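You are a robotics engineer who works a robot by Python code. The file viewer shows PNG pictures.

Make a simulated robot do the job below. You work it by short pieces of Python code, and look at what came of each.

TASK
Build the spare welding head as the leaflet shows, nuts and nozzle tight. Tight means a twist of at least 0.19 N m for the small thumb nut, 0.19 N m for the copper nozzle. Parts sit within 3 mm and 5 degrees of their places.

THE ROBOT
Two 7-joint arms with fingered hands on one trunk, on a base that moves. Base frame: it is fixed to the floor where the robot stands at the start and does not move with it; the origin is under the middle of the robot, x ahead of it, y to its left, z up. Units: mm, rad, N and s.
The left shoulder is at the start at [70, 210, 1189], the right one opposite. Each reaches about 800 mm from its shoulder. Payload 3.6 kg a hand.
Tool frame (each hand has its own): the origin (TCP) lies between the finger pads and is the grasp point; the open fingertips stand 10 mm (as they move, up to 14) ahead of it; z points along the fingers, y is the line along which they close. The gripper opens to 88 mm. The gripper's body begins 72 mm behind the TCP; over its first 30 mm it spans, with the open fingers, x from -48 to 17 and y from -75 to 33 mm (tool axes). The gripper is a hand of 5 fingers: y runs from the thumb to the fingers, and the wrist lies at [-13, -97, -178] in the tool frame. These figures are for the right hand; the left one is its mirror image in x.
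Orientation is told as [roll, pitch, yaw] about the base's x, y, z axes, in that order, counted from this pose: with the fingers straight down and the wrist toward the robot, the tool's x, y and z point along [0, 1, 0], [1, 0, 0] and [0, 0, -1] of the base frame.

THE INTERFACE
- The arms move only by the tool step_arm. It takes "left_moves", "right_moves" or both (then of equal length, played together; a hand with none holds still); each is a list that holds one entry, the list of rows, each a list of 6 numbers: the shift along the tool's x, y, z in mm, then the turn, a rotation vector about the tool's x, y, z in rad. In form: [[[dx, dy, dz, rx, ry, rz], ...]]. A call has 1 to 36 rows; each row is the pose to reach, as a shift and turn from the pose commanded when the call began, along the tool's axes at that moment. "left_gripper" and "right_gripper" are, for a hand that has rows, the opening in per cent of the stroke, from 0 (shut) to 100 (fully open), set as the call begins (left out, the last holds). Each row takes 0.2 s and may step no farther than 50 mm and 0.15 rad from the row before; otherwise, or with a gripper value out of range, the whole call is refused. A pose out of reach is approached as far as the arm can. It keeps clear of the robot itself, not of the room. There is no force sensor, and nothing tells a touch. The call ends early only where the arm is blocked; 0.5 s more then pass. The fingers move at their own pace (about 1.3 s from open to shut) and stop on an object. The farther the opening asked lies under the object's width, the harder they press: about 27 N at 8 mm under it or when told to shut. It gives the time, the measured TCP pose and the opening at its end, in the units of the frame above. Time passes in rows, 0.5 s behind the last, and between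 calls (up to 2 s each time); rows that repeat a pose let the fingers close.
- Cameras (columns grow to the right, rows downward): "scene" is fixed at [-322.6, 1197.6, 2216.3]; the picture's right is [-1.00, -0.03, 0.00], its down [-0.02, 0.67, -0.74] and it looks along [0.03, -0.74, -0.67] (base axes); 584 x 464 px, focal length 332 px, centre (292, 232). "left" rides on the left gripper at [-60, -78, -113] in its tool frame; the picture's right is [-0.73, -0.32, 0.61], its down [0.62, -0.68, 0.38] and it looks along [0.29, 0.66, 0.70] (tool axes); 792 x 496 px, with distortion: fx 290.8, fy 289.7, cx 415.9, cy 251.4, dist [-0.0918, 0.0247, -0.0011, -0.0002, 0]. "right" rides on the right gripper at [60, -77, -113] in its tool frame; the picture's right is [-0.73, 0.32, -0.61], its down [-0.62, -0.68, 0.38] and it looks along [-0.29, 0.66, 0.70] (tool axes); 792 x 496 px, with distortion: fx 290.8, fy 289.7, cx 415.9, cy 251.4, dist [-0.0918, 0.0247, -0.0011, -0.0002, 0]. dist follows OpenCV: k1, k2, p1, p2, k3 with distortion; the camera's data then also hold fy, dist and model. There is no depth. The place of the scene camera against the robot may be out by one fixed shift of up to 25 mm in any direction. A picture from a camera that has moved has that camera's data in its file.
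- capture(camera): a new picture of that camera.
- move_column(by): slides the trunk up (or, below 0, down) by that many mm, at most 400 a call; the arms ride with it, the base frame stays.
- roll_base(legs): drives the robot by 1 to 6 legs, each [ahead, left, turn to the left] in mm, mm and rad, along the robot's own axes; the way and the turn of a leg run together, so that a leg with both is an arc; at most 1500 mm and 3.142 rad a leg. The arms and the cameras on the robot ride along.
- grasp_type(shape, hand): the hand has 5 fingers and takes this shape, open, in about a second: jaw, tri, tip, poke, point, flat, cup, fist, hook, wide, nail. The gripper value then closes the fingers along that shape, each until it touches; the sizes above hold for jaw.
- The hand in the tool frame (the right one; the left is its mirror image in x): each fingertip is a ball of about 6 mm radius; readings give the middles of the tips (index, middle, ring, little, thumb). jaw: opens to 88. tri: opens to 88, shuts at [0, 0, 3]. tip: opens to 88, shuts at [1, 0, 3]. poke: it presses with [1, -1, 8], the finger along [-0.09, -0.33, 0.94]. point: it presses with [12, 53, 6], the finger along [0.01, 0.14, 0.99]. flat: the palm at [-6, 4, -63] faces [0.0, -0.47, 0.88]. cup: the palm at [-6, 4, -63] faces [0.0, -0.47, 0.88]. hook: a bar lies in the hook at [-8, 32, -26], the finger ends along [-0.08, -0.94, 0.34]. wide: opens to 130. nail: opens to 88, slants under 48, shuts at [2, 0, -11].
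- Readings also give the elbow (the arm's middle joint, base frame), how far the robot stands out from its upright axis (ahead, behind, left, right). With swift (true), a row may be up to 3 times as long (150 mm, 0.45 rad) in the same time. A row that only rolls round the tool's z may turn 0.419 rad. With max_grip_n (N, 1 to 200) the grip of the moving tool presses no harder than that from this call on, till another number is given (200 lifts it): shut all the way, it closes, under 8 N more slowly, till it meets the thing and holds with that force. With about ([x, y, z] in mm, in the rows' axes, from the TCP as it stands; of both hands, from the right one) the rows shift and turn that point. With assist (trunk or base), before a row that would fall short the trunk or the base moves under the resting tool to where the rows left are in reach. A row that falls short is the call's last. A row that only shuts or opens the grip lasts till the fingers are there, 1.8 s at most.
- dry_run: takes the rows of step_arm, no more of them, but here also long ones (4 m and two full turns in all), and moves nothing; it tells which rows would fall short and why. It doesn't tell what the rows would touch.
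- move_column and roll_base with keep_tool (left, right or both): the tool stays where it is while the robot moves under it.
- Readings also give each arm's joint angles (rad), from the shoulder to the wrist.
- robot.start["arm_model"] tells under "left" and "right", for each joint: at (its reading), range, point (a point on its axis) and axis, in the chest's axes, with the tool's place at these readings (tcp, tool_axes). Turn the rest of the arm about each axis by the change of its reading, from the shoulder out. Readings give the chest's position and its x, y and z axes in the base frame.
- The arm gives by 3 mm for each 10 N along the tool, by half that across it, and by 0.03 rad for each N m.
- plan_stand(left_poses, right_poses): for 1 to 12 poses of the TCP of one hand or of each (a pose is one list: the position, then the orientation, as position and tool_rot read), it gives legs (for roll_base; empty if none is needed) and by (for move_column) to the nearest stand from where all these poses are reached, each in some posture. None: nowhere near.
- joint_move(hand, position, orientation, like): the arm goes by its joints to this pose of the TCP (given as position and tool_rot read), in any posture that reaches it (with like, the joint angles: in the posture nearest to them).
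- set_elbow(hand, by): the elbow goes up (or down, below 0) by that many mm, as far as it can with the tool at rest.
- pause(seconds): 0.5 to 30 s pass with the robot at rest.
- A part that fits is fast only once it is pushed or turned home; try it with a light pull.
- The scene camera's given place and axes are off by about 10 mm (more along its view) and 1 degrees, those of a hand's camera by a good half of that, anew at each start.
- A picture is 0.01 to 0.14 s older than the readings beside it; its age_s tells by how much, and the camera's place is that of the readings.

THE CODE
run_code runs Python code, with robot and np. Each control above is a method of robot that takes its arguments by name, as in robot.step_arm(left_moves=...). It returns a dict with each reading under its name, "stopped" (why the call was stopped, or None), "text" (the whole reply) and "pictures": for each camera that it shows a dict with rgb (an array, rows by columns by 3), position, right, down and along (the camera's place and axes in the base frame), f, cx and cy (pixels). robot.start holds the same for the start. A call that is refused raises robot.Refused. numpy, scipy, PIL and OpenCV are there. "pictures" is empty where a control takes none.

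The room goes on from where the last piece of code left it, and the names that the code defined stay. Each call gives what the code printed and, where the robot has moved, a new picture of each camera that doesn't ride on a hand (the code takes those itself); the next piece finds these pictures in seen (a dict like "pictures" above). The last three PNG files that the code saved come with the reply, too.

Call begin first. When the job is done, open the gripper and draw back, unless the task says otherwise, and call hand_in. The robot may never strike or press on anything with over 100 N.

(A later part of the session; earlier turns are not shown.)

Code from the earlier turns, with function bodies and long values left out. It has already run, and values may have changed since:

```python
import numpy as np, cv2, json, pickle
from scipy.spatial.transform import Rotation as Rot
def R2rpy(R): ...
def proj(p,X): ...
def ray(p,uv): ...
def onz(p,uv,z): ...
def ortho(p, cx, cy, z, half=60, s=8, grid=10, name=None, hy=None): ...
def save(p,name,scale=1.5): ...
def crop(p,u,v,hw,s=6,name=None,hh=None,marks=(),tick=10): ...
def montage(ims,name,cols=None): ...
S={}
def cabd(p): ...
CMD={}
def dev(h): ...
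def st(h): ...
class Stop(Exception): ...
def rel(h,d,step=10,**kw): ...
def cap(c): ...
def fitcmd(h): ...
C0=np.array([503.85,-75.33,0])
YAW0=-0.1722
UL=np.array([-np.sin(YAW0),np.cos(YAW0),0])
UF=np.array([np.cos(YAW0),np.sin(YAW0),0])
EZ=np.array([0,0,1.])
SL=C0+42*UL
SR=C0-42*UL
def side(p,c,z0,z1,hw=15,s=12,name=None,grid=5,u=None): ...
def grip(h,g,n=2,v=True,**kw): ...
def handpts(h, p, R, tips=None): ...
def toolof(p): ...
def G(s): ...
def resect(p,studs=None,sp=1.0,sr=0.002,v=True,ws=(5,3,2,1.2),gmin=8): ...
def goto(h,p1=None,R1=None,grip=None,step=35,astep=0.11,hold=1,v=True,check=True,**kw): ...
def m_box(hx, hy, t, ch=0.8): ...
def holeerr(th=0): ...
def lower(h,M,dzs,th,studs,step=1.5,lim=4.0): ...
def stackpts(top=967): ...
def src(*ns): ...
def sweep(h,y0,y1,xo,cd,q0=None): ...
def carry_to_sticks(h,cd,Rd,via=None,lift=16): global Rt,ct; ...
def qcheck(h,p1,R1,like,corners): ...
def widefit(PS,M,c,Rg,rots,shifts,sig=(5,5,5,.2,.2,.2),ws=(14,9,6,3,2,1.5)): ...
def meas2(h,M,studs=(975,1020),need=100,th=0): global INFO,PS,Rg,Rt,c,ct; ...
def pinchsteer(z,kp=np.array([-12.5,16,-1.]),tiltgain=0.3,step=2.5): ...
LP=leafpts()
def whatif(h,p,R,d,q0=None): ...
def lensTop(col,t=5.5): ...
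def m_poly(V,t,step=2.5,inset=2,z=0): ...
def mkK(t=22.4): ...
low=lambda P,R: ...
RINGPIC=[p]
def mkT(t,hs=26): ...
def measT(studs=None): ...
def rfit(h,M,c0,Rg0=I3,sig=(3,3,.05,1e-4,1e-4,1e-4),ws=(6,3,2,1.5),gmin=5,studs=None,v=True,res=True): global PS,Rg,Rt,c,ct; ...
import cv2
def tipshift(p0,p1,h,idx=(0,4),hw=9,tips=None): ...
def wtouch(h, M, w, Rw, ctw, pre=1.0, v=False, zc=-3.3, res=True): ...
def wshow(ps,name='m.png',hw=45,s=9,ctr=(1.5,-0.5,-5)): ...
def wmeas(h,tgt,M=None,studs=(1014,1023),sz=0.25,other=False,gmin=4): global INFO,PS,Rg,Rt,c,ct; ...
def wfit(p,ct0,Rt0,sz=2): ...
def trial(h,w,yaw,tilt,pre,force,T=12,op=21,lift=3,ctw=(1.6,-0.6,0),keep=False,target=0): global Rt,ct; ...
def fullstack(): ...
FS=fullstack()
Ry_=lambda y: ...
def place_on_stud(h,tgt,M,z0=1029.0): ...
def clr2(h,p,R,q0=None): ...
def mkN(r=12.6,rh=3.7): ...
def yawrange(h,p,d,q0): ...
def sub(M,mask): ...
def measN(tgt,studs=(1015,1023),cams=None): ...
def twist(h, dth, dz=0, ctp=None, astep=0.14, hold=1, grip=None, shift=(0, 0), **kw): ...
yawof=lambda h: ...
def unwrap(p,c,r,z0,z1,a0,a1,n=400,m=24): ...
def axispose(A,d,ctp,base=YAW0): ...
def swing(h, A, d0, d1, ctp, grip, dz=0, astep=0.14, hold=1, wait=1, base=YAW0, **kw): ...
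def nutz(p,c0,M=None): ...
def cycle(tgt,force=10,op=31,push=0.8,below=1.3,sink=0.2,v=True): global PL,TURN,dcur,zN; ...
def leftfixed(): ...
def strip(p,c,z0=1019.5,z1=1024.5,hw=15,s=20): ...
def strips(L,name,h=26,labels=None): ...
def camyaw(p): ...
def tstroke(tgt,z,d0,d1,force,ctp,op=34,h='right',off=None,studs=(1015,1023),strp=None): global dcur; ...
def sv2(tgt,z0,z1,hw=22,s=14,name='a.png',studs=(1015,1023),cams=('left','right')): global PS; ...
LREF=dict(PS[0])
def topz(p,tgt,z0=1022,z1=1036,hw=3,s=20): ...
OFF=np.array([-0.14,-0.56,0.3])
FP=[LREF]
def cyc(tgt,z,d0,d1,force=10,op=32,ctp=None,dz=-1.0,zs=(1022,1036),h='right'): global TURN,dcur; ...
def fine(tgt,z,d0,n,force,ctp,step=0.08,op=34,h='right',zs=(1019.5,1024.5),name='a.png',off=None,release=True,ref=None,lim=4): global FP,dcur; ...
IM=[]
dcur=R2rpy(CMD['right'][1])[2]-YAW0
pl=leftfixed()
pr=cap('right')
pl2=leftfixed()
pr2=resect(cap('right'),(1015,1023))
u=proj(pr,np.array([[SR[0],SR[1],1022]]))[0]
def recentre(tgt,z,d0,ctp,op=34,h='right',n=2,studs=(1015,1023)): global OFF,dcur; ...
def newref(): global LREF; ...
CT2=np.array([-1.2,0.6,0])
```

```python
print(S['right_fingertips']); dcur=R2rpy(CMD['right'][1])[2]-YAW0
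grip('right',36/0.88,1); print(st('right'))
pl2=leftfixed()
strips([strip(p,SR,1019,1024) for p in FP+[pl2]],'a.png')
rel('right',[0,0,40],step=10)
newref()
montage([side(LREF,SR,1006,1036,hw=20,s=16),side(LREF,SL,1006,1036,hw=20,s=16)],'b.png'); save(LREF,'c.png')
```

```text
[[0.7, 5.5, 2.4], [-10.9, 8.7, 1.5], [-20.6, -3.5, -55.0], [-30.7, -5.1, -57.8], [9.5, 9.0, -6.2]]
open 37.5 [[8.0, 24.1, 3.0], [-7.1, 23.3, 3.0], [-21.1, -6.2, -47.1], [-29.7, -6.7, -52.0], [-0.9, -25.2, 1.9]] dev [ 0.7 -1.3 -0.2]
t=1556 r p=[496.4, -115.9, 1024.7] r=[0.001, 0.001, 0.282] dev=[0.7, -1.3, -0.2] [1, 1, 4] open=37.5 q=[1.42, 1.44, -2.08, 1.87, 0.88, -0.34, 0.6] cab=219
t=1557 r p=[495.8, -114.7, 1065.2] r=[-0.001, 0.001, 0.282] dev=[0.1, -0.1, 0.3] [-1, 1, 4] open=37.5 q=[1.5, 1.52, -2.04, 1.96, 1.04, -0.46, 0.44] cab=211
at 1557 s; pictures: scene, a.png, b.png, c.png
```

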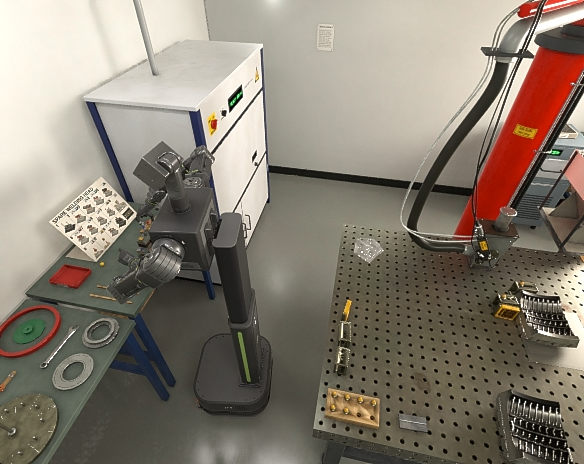

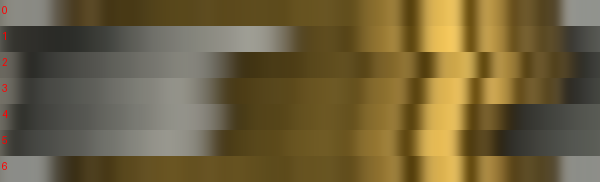

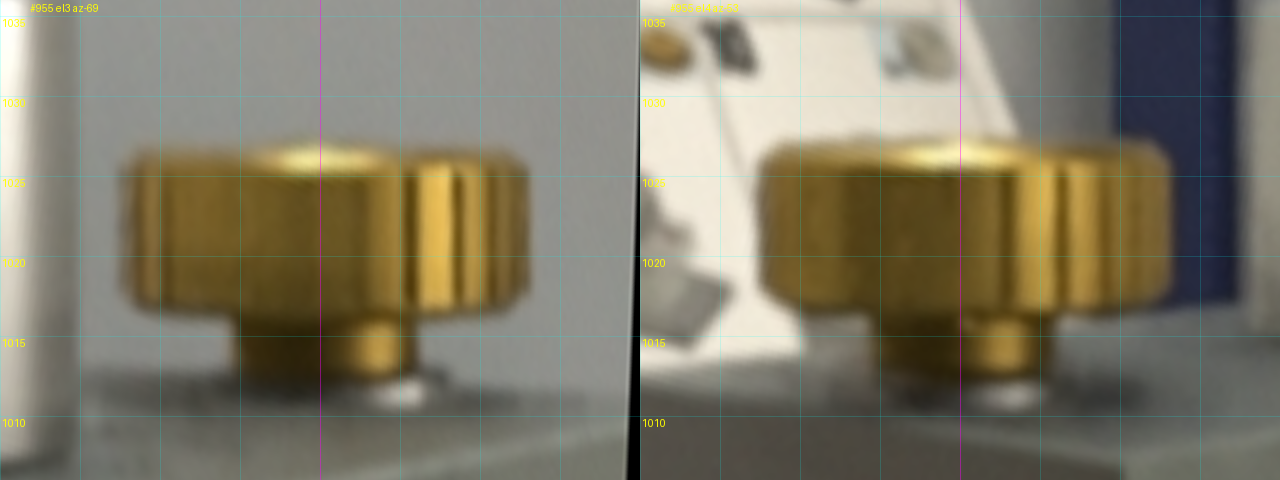

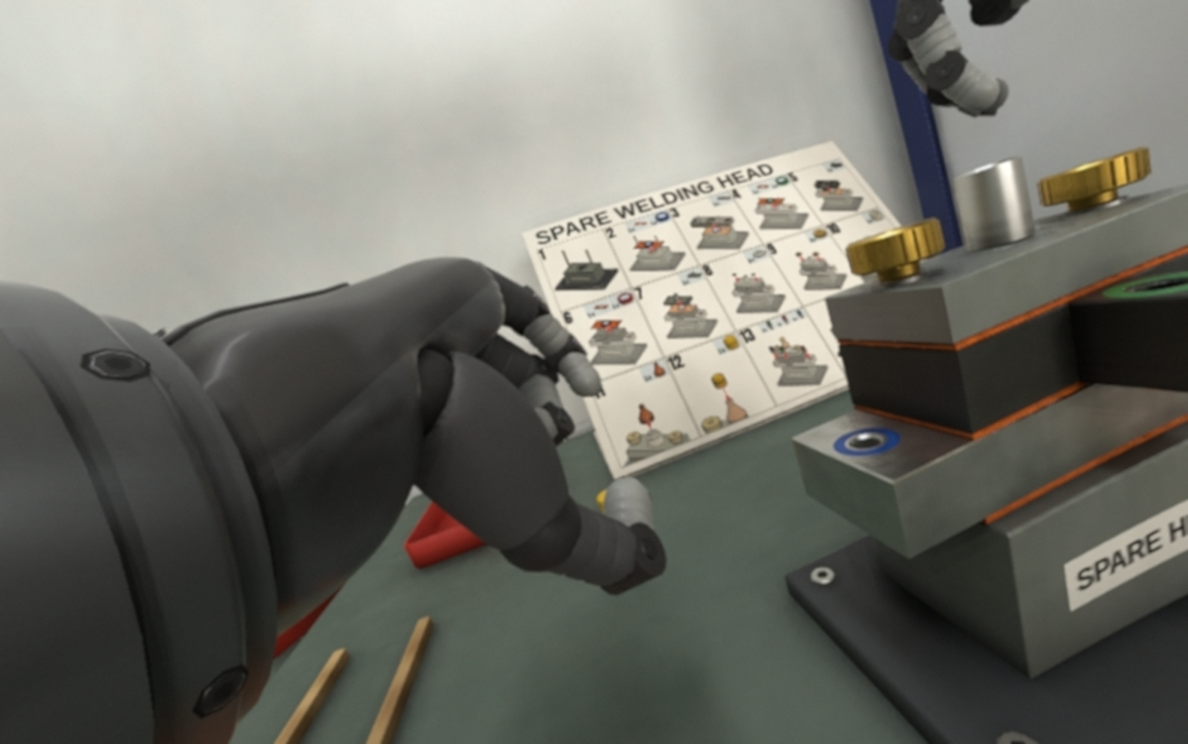

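```python
CT2=np.array([-0.8,0.8,0]); OFF=np.array([-0.6,-0.8,0.0])
P,R=axispose(np.r_[SL[:2],1062]-OFF,0.7,CT2,YAW0); goto('right',P,R,33/0.88,step=20,hold=0)
P,R=axispose(np.r_[SL[:2],1024.4]-OFF,0.7,CT2,YAW0); goto('right',P,R,step=8,hold=1); dcur=0.7
recentre(SL,1024.4,0.85,CT2,op=33); newref()
try: fine(SL,1024.4,0.85,5,18,CT2,zs=(1019,1024),name='a.png',lim=3,op=33)
except Stop as e: print(e); grip('right',35/0.88,1)
```

```text
t=1558 r p=[510.1, -33.3, 1060.9] r=[0.001, 0.001, 0.529] dev=[-0.5, -0.4, -1.1] [0, 1, 1] open=31.3 q=[1.46, 1.35, -2.01, 1.99, 1.05, -0.46, 0.37] cab=231
t=1560 r p=[510.7, -34.1, 1024.9] r=[0.001, 0.001, 0.529] dev=[0.1, -1.2, 0.5] [0, 1, 1] open=31.3 q=[1.4, 1.28, -2.06, 1.91, 0.92, -0.37, 0.49] cab=237
centre err [-0.23 -0.51  0.52]
centre err [-0.5  -0.38  1.04]
at 1570 s; pictures: scene, a.png
```

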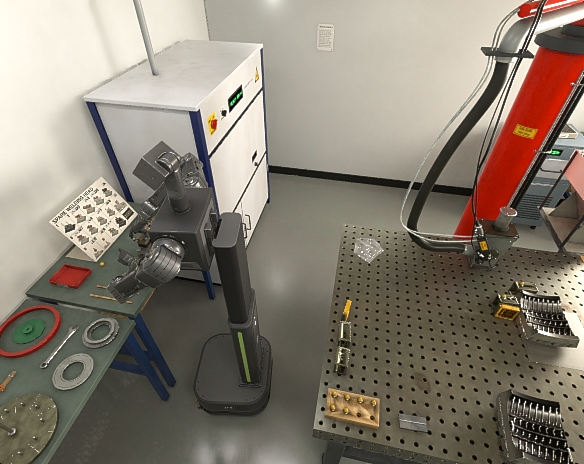

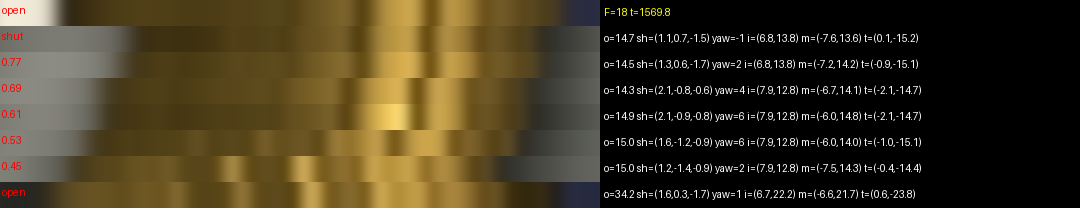

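```python
def strokes(tgt,z,n,force,steps=6,d0=0.85,op=33,zs=(1019,1024),lim=3.5,ctp=None):
    global dcur,IM
    IM=[]
    for k in range(n):
        try: IM.append(fine(tgt,z,d0,steps,force,CT2 if ctp is None else ctp,zs=zs,name=None,lim=lim,op=op))
        except Stop as e:
            print(e); dcur=R2rpy(CMD['right'][1])[2]-YAW0; grip('right',(op+2)/0.88,1); IM.append(strips([strip(p,tgt,*zs) for p in FP+[leftfixed()]],None)); break
    montage(IM,'a.png',cols=1)
strokes(SL,1024.4,3,18)
```

```text
at 1598 s; pictures: scene, a.png
```

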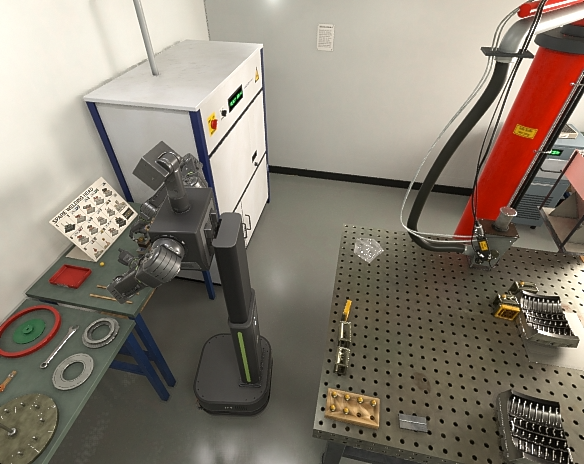

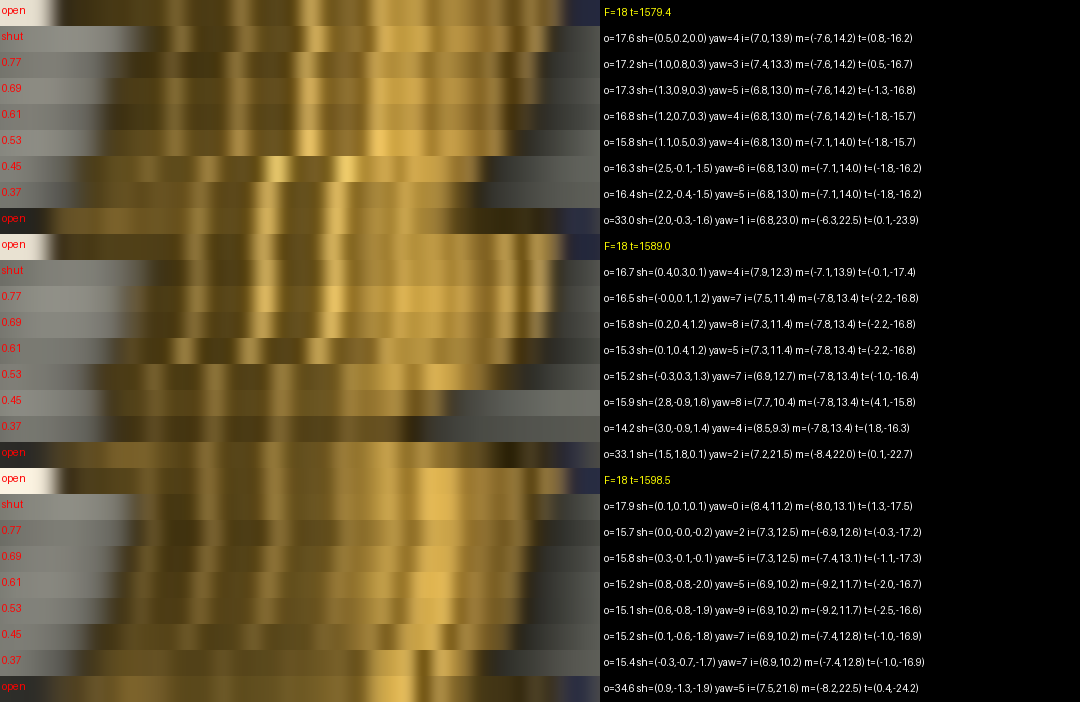

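```python
print(FS[0].shape, np.unique(FS[1])[:5], LP[0].shape, LP[0].min(0), LP[0].max(0))
import inspect
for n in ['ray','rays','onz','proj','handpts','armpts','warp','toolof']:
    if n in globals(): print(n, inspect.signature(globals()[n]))
p=resect(cap('right'),(1015,1023)); save(p,'a.png'); print(st('right'))
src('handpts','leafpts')
```

```text
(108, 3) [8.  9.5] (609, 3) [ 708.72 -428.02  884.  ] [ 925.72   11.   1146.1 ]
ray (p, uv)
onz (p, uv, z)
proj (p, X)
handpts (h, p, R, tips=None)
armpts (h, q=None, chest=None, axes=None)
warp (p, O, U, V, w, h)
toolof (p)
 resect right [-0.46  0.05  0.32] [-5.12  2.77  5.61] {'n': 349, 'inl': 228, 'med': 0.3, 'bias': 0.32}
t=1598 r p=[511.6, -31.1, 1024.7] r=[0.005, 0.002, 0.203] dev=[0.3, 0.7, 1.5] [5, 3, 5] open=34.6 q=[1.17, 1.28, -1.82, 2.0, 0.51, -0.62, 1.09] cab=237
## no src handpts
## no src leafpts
at 1598 s; pictures: a.png
```

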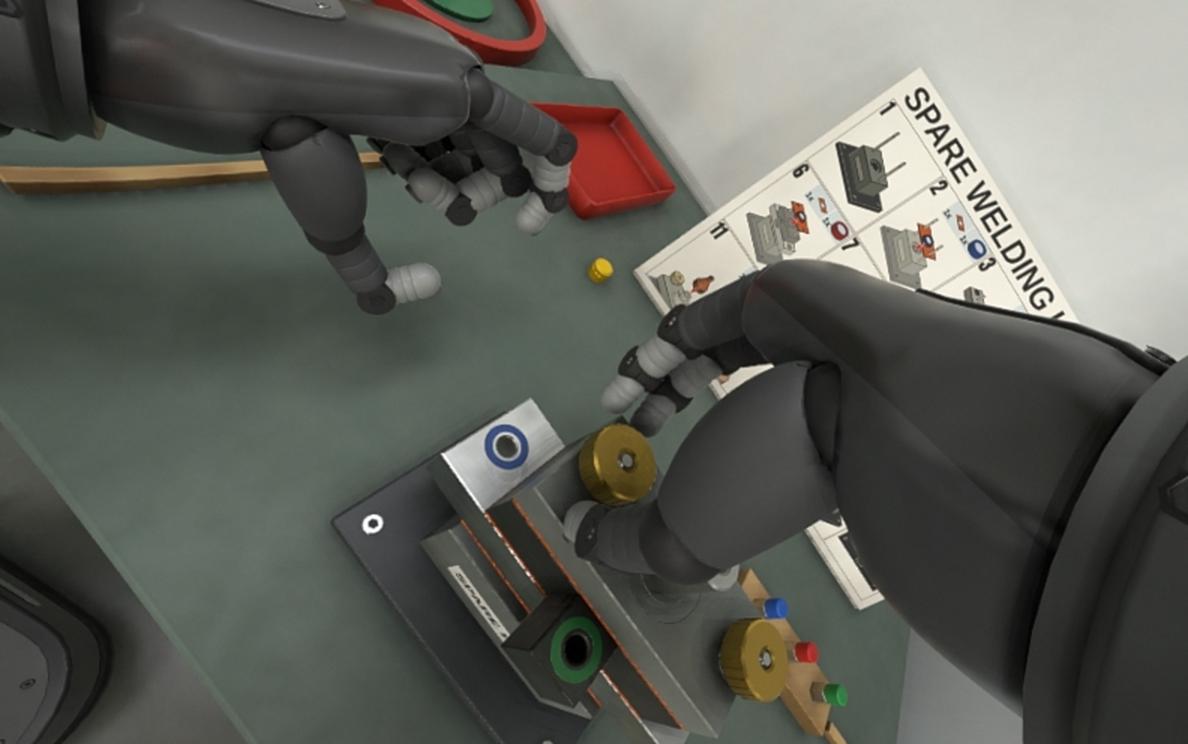

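```python
from scipy.optimize import least_squares
HM=np.zeros((496,792),np.uint8)
cv2.fillPoly(HM,[np.array([[385,245],[420,205],[490,160],[540,160],[620,185],[792,215],[792,496],[670,496],[530,345],[470,400],[420,395],[360,365],[365,290]],np.int32)],1)
_c=LP[0].mean(0); _n=np.linalg.svd(LP[0]-_c)[2][2]
def landmarks(p):
    g=cv2.cvtColor(p['rgb'],cv2.COLOR_RGB2GRAY); m=np.zeros_like(g); uv=proj(p,LP[0]); ok=((LP[0]-p['position'])@p['along']>30)
    cv2.fillConvexPoly(m,cv2.convexHull(np.clip(uv[ok],-2000,2000).astype(np.int32)),255); m=cv2.erode(m,np.ones((9,9),np.uint8)); m[cv2.dilate(HM,np.ones((15,15),np.uint8))>0]=0
    f=cv2.goodFeaturesToTrack(g,40,0.05,12,mask=m); X=[]
    if f is not None:
        for u in f[:,0]:
            d=np.array(ray(p,u)).reshape(-1)[-3:]; X.append(p['position']+d*((_c-p['position'])@_n)/(d@_n))
    E=[C0+67*UL+EZ*967,C0-67*UL+EZ*967,C0-36*UF+EZ*993,np.r_[SR[:2],1026],[607,-245,922],[599,-291,922],[591,-336,922],[730,35,888],[402,-180,900]]
    E+= [onz(P_LM,u,z) for u,z in (((373/1.5,523/1.5),890),((460/1.5,578/1.5),935),((580/1.5,215/1.5),900),((672/1.5,185/1.5),900),((531/1.5,401/1.5),967),((443/1.5,457/1.5),967))]
    X+=[np.array(e,float).reshape(3) for e in E]; X=np.array(X); uv=proj(p,X)
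    ok=[k for k,u in enumerate(uv) if 15<u[0]<777 and 15<u[1]<481 and not HM[int(u[1])-10:int(u[1])+11,int(u[0])-10:int(u[0])+11].any()]
    return X[ok],uv[ok]
P_LM=p
def relpose(pa,pb):
    # pose of the hand in picture a against that in picture b (b is resected)
    X,ub=landmarks(pb); ga=cv2.cvtColor(pa['rgb'],cv2.COLOR_RGB2GRAY).astype(np.float32); gb=cv2.cvtColor(pb['rgb'],cv2.COLOR_RGB2GRAY).astype(np.float32)
    def nm(g): g=cv2.GaussianBlur(g,(0,0),0.8); l=np.log(g+10); l=l-cv2.GaussianBlur(l,(0,0),6); return np.clip(128+l*110,0,255).astype(np.uint8)
    ua,s_,_=cv2.calcOpticalFlowPyrLK(nm(gb),nm(ga),ub.astype(np.float32).reshape(-1,1,2),None,winSize=(21,21),maxLevel=2,criteria=(3,50,1e-3)); ua=ua[:,0]; ok=s_[:,0]>0
    t,R=toolof(pb)
    def res(x):
        Rr=Rot.from_rotvec(x[3:]*1e-3).as_matrix(); Y=(X[ok]-t-x[:3])@Rr+t
        return (proj(pb,Y)-ua[ok]).ravel()
    r=least_squares(res,np.zeros(6),loss='cauchy',f_scale=0.15); s=1.5*np.median(np.abs(r.fun)); cov=np.linalg.inv(r.jac.T@r.jac)*s*s
    return R.T@r.x[:3],r.x[3:],np.sqrt(np.diag(cov))[5],ok.sum(),s
def tq(tgt,z,d0,dd,force,ctp=None,op=33,h='right',zs=(1019,1024),astep=0.08):
    global dcur
    ctp=CT2 if ctp is None else ctp; A=np.r_[tgt[:2],z]-OFF
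    swing(h,A,dcur,d0,ctp,op/0.88,hold=1); dcur=d0; l0=leftfixed()
    grip(h,0,2,v=False,max_grip_n=force)
    try:
        if dd: swing(h,A,d0,d0-dd,ctp,None,wait=0,hold=0,astep=astep)
    except Stop as e: print(e)
    dcur=d0-dd; pa=cap(h); l1=leftfixed(); f=S[h+'_fingertips']; o=S[h+'_opening']; y1=dev(h)[1][2]
    grip(h,op/0.88,1,v=False); pb=resect(cap(h),(1015,1023),v=False); l2=leftfixed(); y2=dev(h)[1][2]
    dt,rv,sd,n,s=relpose(pa,pb)
    print(f"F={force} dd={dd:.2f} o={o} thumb={f[4][:2]} shift",np.round(dt,2),'rot',np.round(rv,2),f"+-{sd:.2f} n={n} s={s:.2f} read {1e3*(y1-y2):.0f} => {rv[2]/30:.2f} Nm")
    return [strip(l,tgt,*zs) for l in (l0,l1,l2)]
ST=[]
for dd in (0,0.16,0.24,0.32): ST+=tq(SL,1024.4,0.7,dd,18)
strips(ST,'a.png',labels=['open','load','open']*4)
```

```text
F=18 dd=0.00 o=17.6 thumb=[1.3, -17.0] shift [-0.05 -0.03  0.12] rot [ 0.23 -0.38 -0.2 ] +-0.02 n=20 s=0.02 read 0 => -0.01 Nm
F=18 dd=0.16 o=15.5 thumb=[-2.4, -16.2] shift [ 0.06 -0.37 -0.33] rot [-0.46 -0.55 -0.44] +-0.03 n=32 s=0.02 read -0 => -0.01 Nm
F=18 dd=0.24 o=16.1 thumb=[-2.7, -17.0] shift [ 0.32 -0.08 -0.94] rot [-1.53  0.66  1.8 ] +-0.04 n=40 s=0.03 read -0 => 0.06 Nm
F=18 dd=0.32 o=15.1 thumb=[-3.5, -16.2] shift [ 0.39 -0.13  0.09] rot [ 0.25 -0.36  2.97] +-0.03 n=49 s=0.02 read 2 => 0.10 Nm
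at 1619 s; pictures: scene, a.png
```

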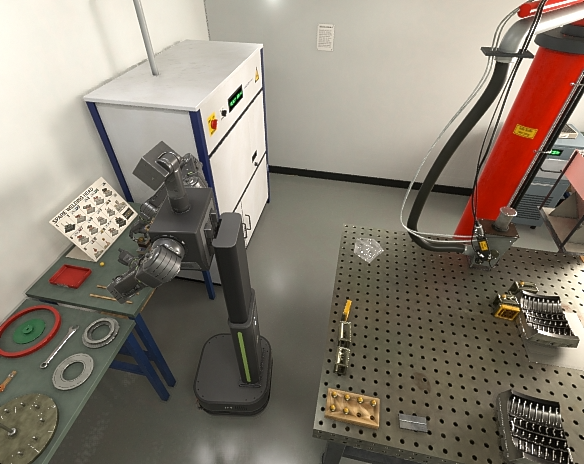

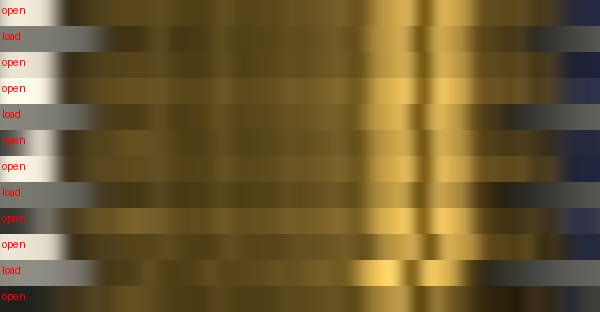

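```python
ST=[]
for dd in (0.4,0.48,0.56,0.64): ST+=tq(SL,1024.4,0.8,dd,18)
strips(ST,'a.png',labels=['open','load','open']*4)
```

```text
F=18 dd=0.40 o=16.6 thumb=[-3.2, -16.8] shift [-0.   -0.8   0.35] rot [-0.51 -1.65  5.51] +-0.04 n=49 s=0.04 read 4 => 0.18 Nm
F=18 dd=0.48 o=16.5 thumb=[-4.6, -16.4] shift [ 0.79 -0.33  0.27] rot [ 2.17 -1.24  3.9 ] +-0.03 n=52 s=0.03 read 2 => 0.13 Nm
F=18 dd=0.56 o=14.8 thumb=[-2.9, -16.9] shift [0.06 1.04 0.11] rot [ 0.4  -0.56  2.24] +-0.03 n=54 s=0.03 read 1 => 0.07 Nm
F=18 dd=0.64 o=15.2 thumb=[-3.5, -16.3] shift [ 1.28  0.11 -0.66] rot [ 2.35 -2.6   6.19] +-0.04 n=50 s=0.03 read 4 => 0.21 Nm
at 1646 s; pictures: scene, a.png
```

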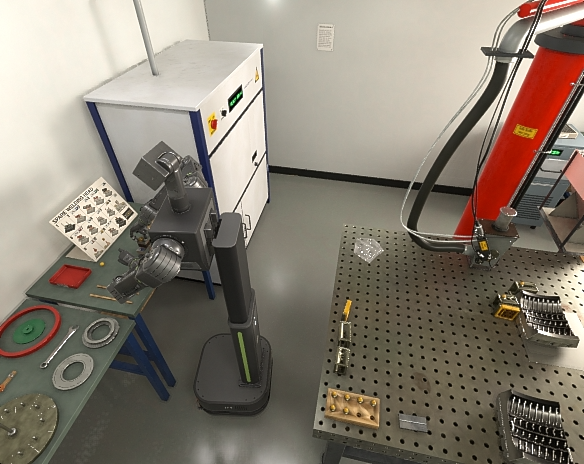

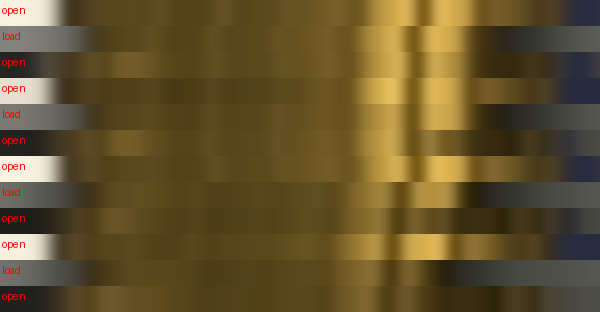

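```python
ST=[]
for dd in (0.45,0.6,0.45,0.6,0.5): ST+=tq(SL,1024.4,0.85,dd,21)
strips(ST,'a.png',labels=['open','load','open']*5)
```

```text
F=21 dd=0.45 o=14.5 thumb=[-5.5, -15.4] shift [-0.34  0.43  0.15] rot [-0.14 -1.39  5.21] +-0.04 n=51 s=0.04 read 1 => 0.17 Nm
F=21 dd=0.60 o=15.9 thumb=[-7.7, -15.5] shift [-1.8  -0.03  0.34] rot [ 0.52 -2.15  9.29] +-0.05 n=51 s=0.04 read 3 => 0.31 Nm
F=21 dd=0.45 o=14.2 thumb=[-6.3, -15.5] shift [ 0.1  -0.29  0.3 ] rot [-0.71 -1.89 11.17] +-0.06 n=48 s=0.05 read 7 => 0.37 Nm
LARGE DEV t=1673 r p=[516.5, -25.9, 1024.0] r=[0.005, -0.007, 0.084] dev=[5.1, 5.8, 0.8] [6, -7, 6] open=6.2 q=[1.12, 1.26, -1.76, 2.02, 0.42, -0.72, 1.26] cab=242
large deviation t=1673 r p=[516.5, -25.9, 1024.0] r=[0.005, -0.007, 0.084] dev=[5.1, 5.8, 0.8] [6, -7, 6] open=6.2 q=[1.12, 1.26, -1.76, 2.02, 0.42, -0.72, 1.26] cab=242
F=21 dd=0.60 o=6.2 thumb=[9.7, 1.2] shift [ 4.59  5.   -0.26] rot [-1.75 -2.33  9.87] +-0.07 n=54 s=0.06 read 5 => 0.33 Nm
F=21 dd=0.50 o=12.6 thumb=[9.8, 1.4] shift [ 2.82 -0.18  0.07] rot [ 1.88 -1.1   8.03] +-0.05 n=52 s=0.04 read 2 => 0.27 Nm
at 1681 s; pictures: scene, a.png
```

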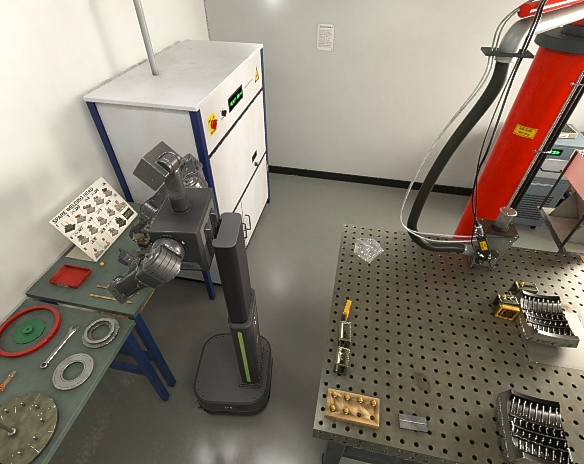

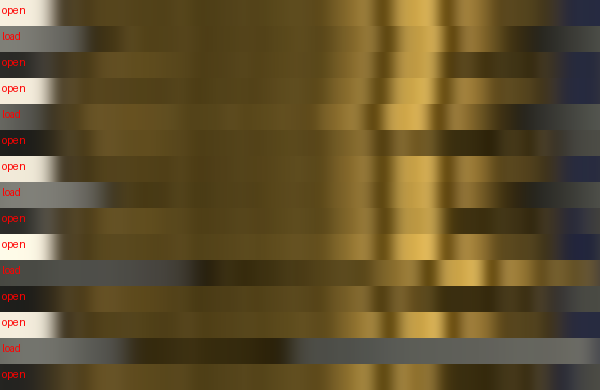

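```python
rel('right',[0,0,38],step=12,hold=0)
CT2=np.array([-0.5,0.8,0]); OFF=np.array([0.,-1.0,-0.3])
P,R=axispose(np.r_[SR[:2],1062]-OFF,0.7,CT2,YAW0); goto('right',P,R,33/0.88,step=20,hold=0)
P,R=axispose(np.r_[SR[:2],1024.4]-OFF,0.7,CT2,YAW0); goto('right',P,R,step=8,hold=1); dcur=0.7
recentre(SR,1024.4,0.8,CT2,op=33); newref()
ST=[]
for dd in (0.4,0.45,0.45): ST+=tq(SR,1024.4,0.8,dd,21)
strips(ST,'a.png',labels=['open','load','open']*5)
```

```text
t=1683 r p=[511.0, -31.9, 1060.8] r=[0.0, 0.002, 0.18] dev=[-0.3, -0.1, -0.4] [0, 2, 2] open=34.1 q=[1.24, 1.34, -1.78, 2.08, 0.62, -0.7, 1.02] cab=234
t=1684 r p=[495.9, -113.6, 1062.6] r=[0.002, 0.005, 0.53] dev=[0.2, 2.1, 0.3] [-1, 5, 2] open=34.1 q=[1.32, 1.51, -1.85, 1.87, 1.55, -0.44, -0.25] cab=212
t=1686 r p=[496.9, -115.6, 1025.5] r=[-0.001, 0.005, 0.533] dev=[1.2, 0.1, 0.8] [-3, 4, 5] open=34.1 q=[1.24, 1.44, -1.88, 1.78, 1.57, -0.34, -0.28] cab=220
centre err [-0.3   1.55  0.95]
centre err [-0.3   1.18  0.74]
F=21 dd=0.40 o=14.6 thumb=[-4.4, -13.6] shift [0.34 0.14 0.02] rot [-0.37 -0.85  5.3 ] +-0.04 n=48 s=0.03 read 7 => 0.18 Nm
F=21 dd=0.45 o=13.7 thumb=[-6.1, -13.2] shift [ 0.35 -0.35  1.02] rot [-0.98 -1.1   8.27] +-0.06 n=47 s=0.03 read 9 => 0.28 Nm
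F=21 dd=0.45 o=15.0 thumb=[-5.6, -14.1] shift [-0.25 -0.85  0.41] rot [-4.91 -2.97  9.12] +-0.07 n=47 s=0.05 read 5 => 0.30 Nm
at 1706 s; pictures: scene, a.png
```

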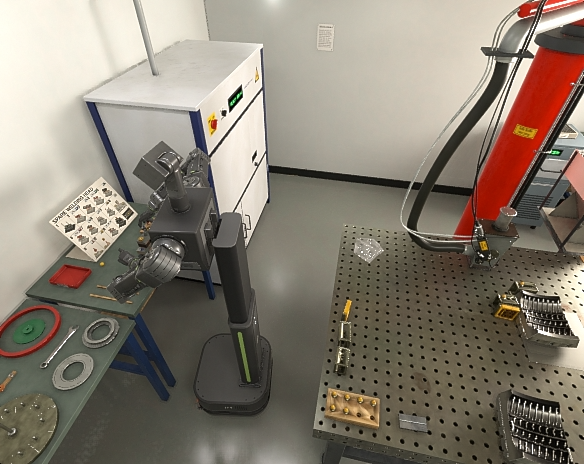

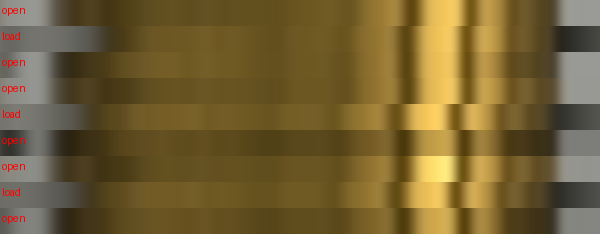

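```python
rel('right',[0,0,55],step=12,hold=0)
print(type(RINGPIC),len(RINGPIC))
ims=[]
for p in RINGPIC:
    u=proj(p,np.array([[770,-455,890.]]))[0]; print(p['id'],p['cam'],p['position'],u)
    ims.append(crop(p,u[0],u[1],50,s=6))
montage(ims,'a.png'); save(RINGPIC[0],'b.png'); save(RINGPIC[-1],'c.png')
```

```text
t=1708 r p=[497.1, -116.8, 1077.6] r=[0.001, -0.002, 0.18] dev=[0.8, 0.7, -0.8] [1, -2, 2] open=35.2 q=[1.39, 1.54, -1.9, 2.0, 0.94, -0.53, 0.62] cab=212
<class 'list'> 3
443 right [ 704.61 -360.76 1079.1 ] [302.74 238.89]
444 right [ 703.2  -359.46 1035.81] [326.38 206.95]
448 right [ 703.9  -357.67 1001.42] [354.45 176.73]
at 1708 s; pictures: scene, a.png, b.png, c.png
```

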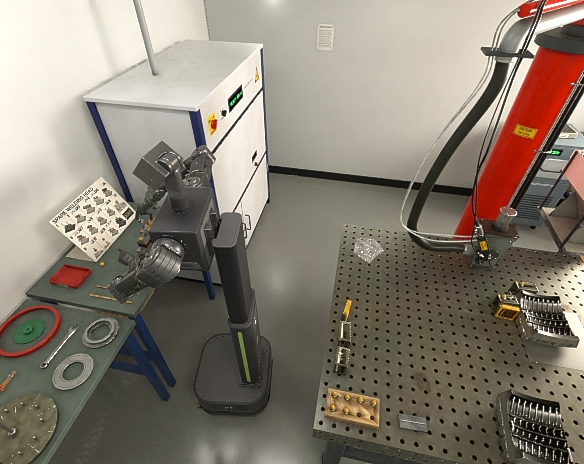

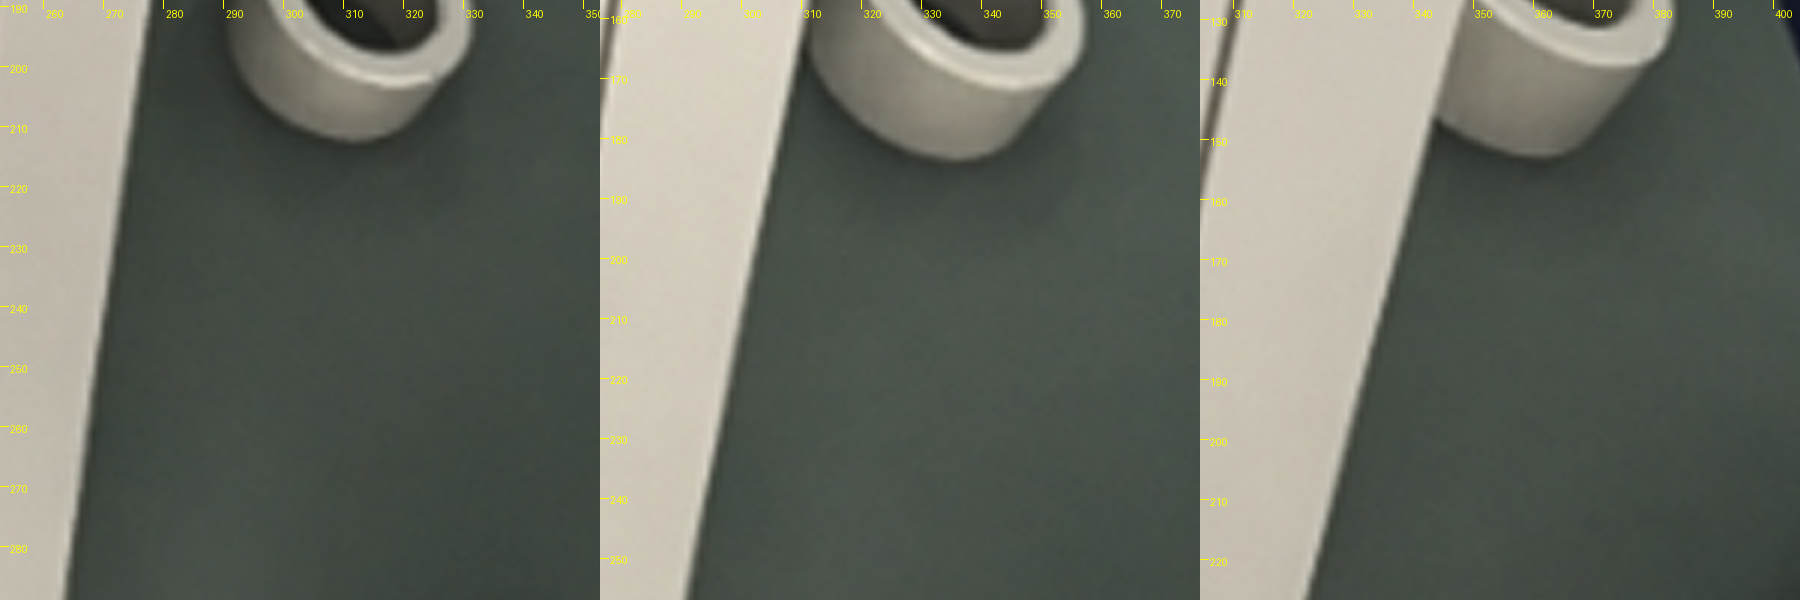

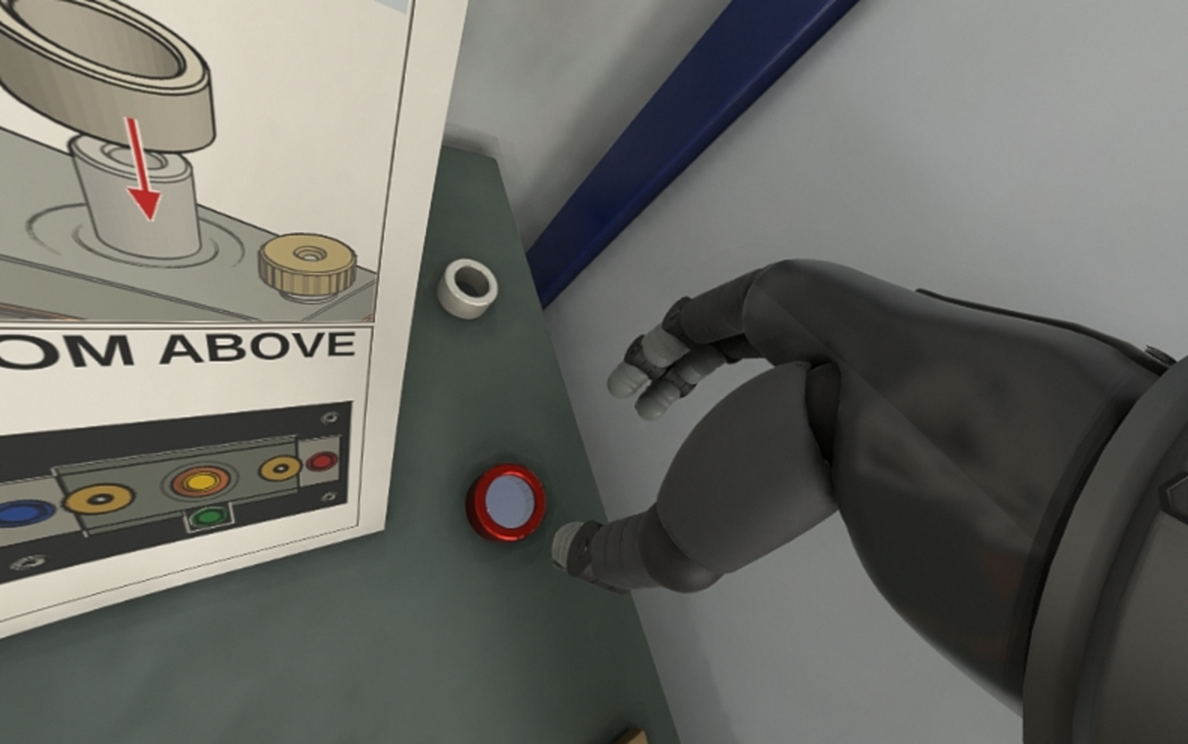

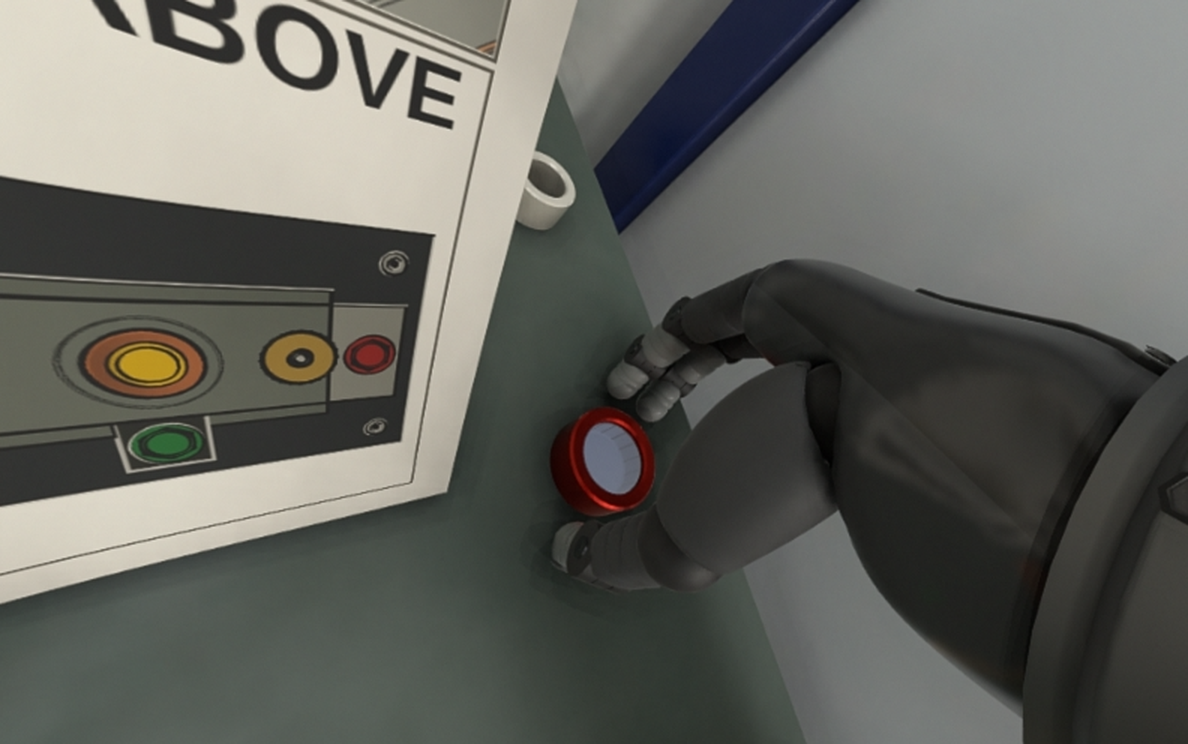

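```python
c0=np.array(onz(RINGPIC[0],(314.3,188),896)).reshape(3); print(c0, onz(RINGPIC[1],(338,155),896))
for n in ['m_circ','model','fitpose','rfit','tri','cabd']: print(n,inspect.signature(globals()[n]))
montage([ortho(p,c0[0],c0[1],896,half=28,s=10) for p in RINGPIC[:2]]+[side(RINGPIC[1],c0,865,921,hw=28,s=10)],'a.png')
p=RINGPIC[0]
for nm,u in (('leaf corner',(385,529)),('bench far corner',(495,160)),('bench edge',(543,310)),('bench edge2',(628,592)),('bench edge3',(680,740))): print(nm,onz(p,np.array(u)/1.5,880))
print(LP[0][[0,20,-21,-1]]); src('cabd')
```

```text
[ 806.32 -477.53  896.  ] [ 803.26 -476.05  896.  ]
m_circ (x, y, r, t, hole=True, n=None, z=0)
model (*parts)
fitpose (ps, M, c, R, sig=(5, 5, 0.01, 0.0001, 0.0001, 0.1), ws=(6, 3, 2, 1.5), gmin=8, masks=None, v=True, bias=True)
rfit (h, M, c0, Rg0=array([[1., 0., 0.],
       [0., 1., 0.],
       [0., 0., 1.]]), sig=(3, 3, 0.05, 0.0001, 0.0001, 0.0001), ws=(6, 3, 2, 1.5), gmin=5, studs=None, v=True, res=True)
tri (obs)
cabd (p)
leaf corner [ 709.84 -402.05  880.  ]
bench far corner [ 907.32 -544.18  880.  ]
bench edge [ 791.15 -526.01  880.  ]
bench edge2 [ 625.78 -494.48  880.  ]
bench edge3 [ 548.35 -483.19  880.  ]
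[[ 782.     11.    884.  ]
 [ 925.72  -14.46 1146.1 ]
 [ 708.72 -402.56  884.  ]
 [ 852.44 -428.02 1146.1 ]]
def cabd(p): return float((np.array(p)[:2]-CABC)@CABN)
at 1708 s; pictures: a.png
```

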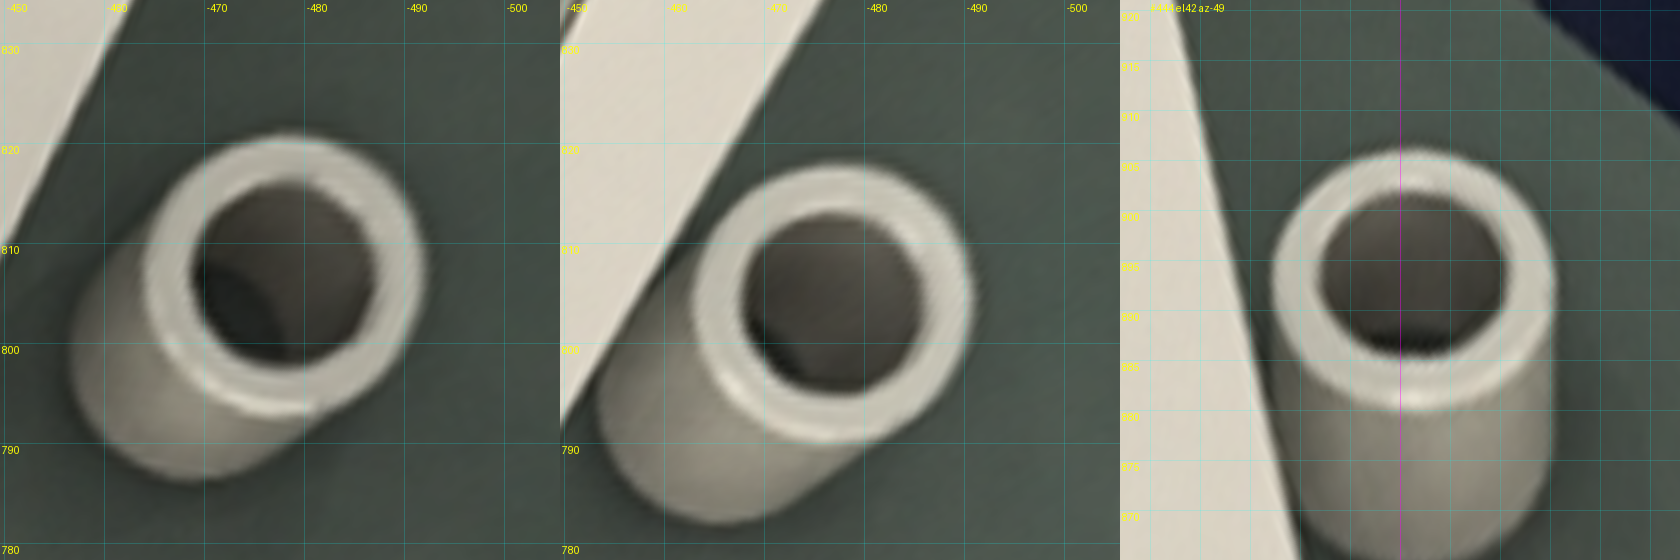

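```python
RG=np.array([807.3,-479.3,893.5]); print('cab',cabd(RG))
H=handpts('right',np.zeros(3),np.eye(3)); print(np.c_[H[0],H[1]].round(0).tolist())
ch=np.array(S['chest position']); bs=np.array(S['robot x, y, heading']); print(ch,bs,{k:v for k,v in S.items() if 'stand' in k or 'out' in k})
q0=np.array([1.2,0.3,-1.5,0.8,0.5,-0.9,1.0])
for by in (148,100,50,0):
  for cz in (1180,1260):
    d=np.array([102-bs[0],by-bs[1],cz-ch[2]])
    for yaw in (-0.6,-0.35,-0.1):
        print(by,cz,yaw,whatif('right',RG,[0,0,yaw],d,q0=q0))
```

```text
cab 89.35960338221655
[[8.0, 22.0, 3.0, 7.0], [8.0, 27.0, -56.0, 12.0], [8.0, 38.0, -22.0, 9.0], [8.0, 30.0, -10.0, 8.0], [8.0, 33.0, -39.0, 9.0], [8.0, 0.0, -76.0, 14.0], [3.0, -28.0, -96.0, 18.0], [-8.0, 21.0, 3.0, 7.0], [-7.0, 27.0, -56.0, 12.0], [-7.0, 38.0, -22.0, 9.0], [-8.0, 30.0, -10.0, 8.0], [-7.0, 33.0, -39.0, 9.0], [-7.0, 0.0, -76.0, 14.0], [-9.0, -28.0, -96.0, 18.0], [-21.0, -6.0, -46.0, 7.0], [-22.0, 27.0, -56.0, 12.0], [-22.0, 22.0, -24.0, 9.0], [-22.0, 8.0, -35.0, 8.0], [-22.0, 24.0, -40.0, 9.0], [-22.0, 0.0, -76.0, 14.0], [-21.0, -28.0, -96.0, 18.0], [-31.0, -7.0, -52.0, 7.0], [-36.0, 27.0, -56.0, 12.0], [-36.0, 22.0, -24.0, 9.0], [-33.0, 8.0, -38.0, 8.0], [-36.0, 24.0, -40.0, 9.0], [-36.0, 0.0, -76.0, 14.0], [-32.0, -28.0, -96.0, 18.0], [-0.0, -24.0, 1.0, 7.0], [5.0, -22.0, -65.0, 16.0], [2.0, -35.0, -26.0, 12.0], [1.0, -34.0, -9.0, 9.0], [-13.0, -58.0, -126.0, 44.0], [-13.0, -97.0, -178.0, 58.0], [60.0, -82.0, -120.0, 24.0]]
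[  61.8  267.2 1406.7] [ 57.9 267.    0. ] {'stands out': [530.0, 267.0, 267.0, 582.0], "left joints allow a turn about the tool's z of": [2.793, -1.047], "right joints allow a turn about the tool's z of": [2.094, 0.0], 'right hand out of reach, approached as far as the arm can': 'row 2 (row 2: joint 3, 5 at its end (1 is at the shoulder); short by 5.0 mm and 0.0 rad)', 'left hand out of reach, approached as far as the arm can': 'row 1'}
148 1180 -0.6 {'e': 56.6, 'q': [1.28, 0.66, -1.02, 0.19, 1.03, -0.62, 0.19], 'stud': 93, 'leaf': -14, 'cabA': 81, 'cabH': 33}
148 1180 -0.35 {'e': 61.1, 'q': [1.27, 0.69, -0.94, 0.19, 1.22, -0.62, -0.23], 'stud': 100, 'leaf': 1, 'cabA': 72, 'cabH': 36}
148 1180 -0.1 {'e': 69.7, 'q': [1.26, 0.72, -0.96, 0.19, 1.47, -0.65, -0.61], 'stud': 107, 'leaf': 15, 'cabA': 64, 'cabH': 12}
148 1260 -0.6 {'e': 74.1, 'q': [1.15, 0.65, -1.18, 0.19, 1.18, -0.46, 0.27], 'stud': 121, 'leaf': -14, 'cabA': 89, 'cabH': 33}
148 1260 -0.35 {'e': 78.2, 'q': [1.16, 0.68, -1.3, 0.19, 1.6, -0.43, -0.21], 'stud': 127, 'leaf': 1, 'cabA': 81, 'cabH': 36}
148 1260 -0.1 {'e': 86.3, 'q': [1.12, 0.69, -0.99, 0.19, 1.59, -0.51, -0.65], 'stud': 133, 'leaf': 15, 'cabA': 74, 'cabH': 12}
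100 1180 -0.6 {'e': 35.8, 'q': [1.29, 0.61, -1.0, 0.19, 0.96, -0.69, 0.25], 'stud': 114, 'leaf': -14, 'cabA': 68, 'cabH': 33}
100 1180 -0.35 {'e': 39.4, 'q': [1.28, 0.63, -0.93, 0.19, 1.15, -0.67, -0.16], 'stud': 122, 'leaf': 1, 'cabA': 56, 'cabH': 36}
100 1180 -0.1 {'e': 47.6, 'q': [1.28, 0.66, -0.93, 0.19, 1.38, -0.71, -0.54], 'stud': 130, 'leaf': 15, 'cabA': 47, 'cabH': 12}
100 1260 -0.6 {'e': 52.8, 'q': [1.16, 0.59, -1.17, 0.19, 1.1, -0.51, 0.33], 'stud': 137, 'leaf': -14, 'cabA': 75, 'cabH': 33}
100 1260 -0.35 {'e': 56.2, 'q': [1.15, 0.62, -1.07, 0.19, 1.33, -0.5, -0.14], 'stud': 145, 'leaf': 1, 'cabA': 65, 'cabH': 36}
100 1260 -0.1 {'e': 63.9, 'q': [1.14, 0.64, -1.06, 0.19, 1.6, -0.54, -0.58], 'stud': 151, 'leaf': 15, 'cabA': 57, 'cabH': 12}
50 1180 -0.6 {'e': 16.7, 'q': [1.3, 0.54, -0.95, 0.19, 0.85, -0.76, 0.32], 'stud': 138, 'leaf': -14, 'cabA': 58, 'cabH': 33}
50 1180 -0.35 {'e': 19.2, 'q': [1.29, 0.57, -0.92, 0.19, 1.08, -0.73, -0.08], 'stud': 147, 'leaf': 1, 'cabA': 45, 'cabH': 36}
50 1180 -0.1 {'e': 26.6, 'q': [1.28, 0.6, -0.87, 0.19, 1.27, -0.76, -0.47], 'stud': 156, 'leaf': 15, 'cabA': 31, 'cabH': 12}
50 1260 -0.6 {'e': 33.2, 'q': [1.17, 0.53, -1.14, 0.19, 1.01, -0.57, 0.41], 'stud': 158, 'leaf': -14, 'cabA': 64, 'cabH': 33}
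50 1260 -0.35 {'e': 35.7, 'q': [1.16, 0.56, -1.04, 0.19, 1.23, -0.55, -0.06], 'stud': 166, 'leaf': 1, 'cabA': 52, 'cabH': 36}
50 1260 -0.1 {'e': 42.8, 'q': [1.14, 0.58, -0.94, 0.19, 1.42, -0.58, -0.5], 'stud': 174, 'leaf': 15, 'cabA': 40, 'cabH': 12}
0 1180 -0.6 {'e': 0.4, 'q': [1.32, 0.46, -0.99, 0.2, 0.83, -0.83, 0.41], 'stud': 162, 'leaf': -14, 'cabA': 53, 'cabH': 33}
0 1180 -0.35 {'e': 1.7, 'q': [1.3, 0.5, -0.84, 0.19, 0.94, -0.8, -0.0], 'stud': 173, 'leaf': 1, 'cabA': 37, 'cabH': 36}
0 1180 -0.1 {'e': 8.1, 'q': [1.29, 0.52, -0.7, 0.19, 1.05, -0.82, -0.4], 'stud': 182, 'leaf': 15, 'cabA': 19, 'cabH': 12}
0 1260 -0.6 {'e': 16.5, 'q': [1.18, 0.46, -1.11, 0.19, 0.91, -0.64, 0.5], 'stud': 179, 'leaf': -14, 'cabA': 56, 'cabH': 33}
0 1260 -0.35 {'e': 17.8, 'q': [1.16, 0.49, -0.96, 0.19, 1.07, -0.6, 0.04], 'stud': 189, 'leaf': 1, 'cabA': 42, 'cabH': 36}
0 1260 -0.1 {'e': 24.0, 'q': [1.14, 0.51, -0.75, 0.19, 1.16, -0.64, -0.42], 'stud': 197, 'leaf': 15, 'cabA': 27, 'cabH': 12}
at 1708 s; pictures: none, as the robot has not moved
```

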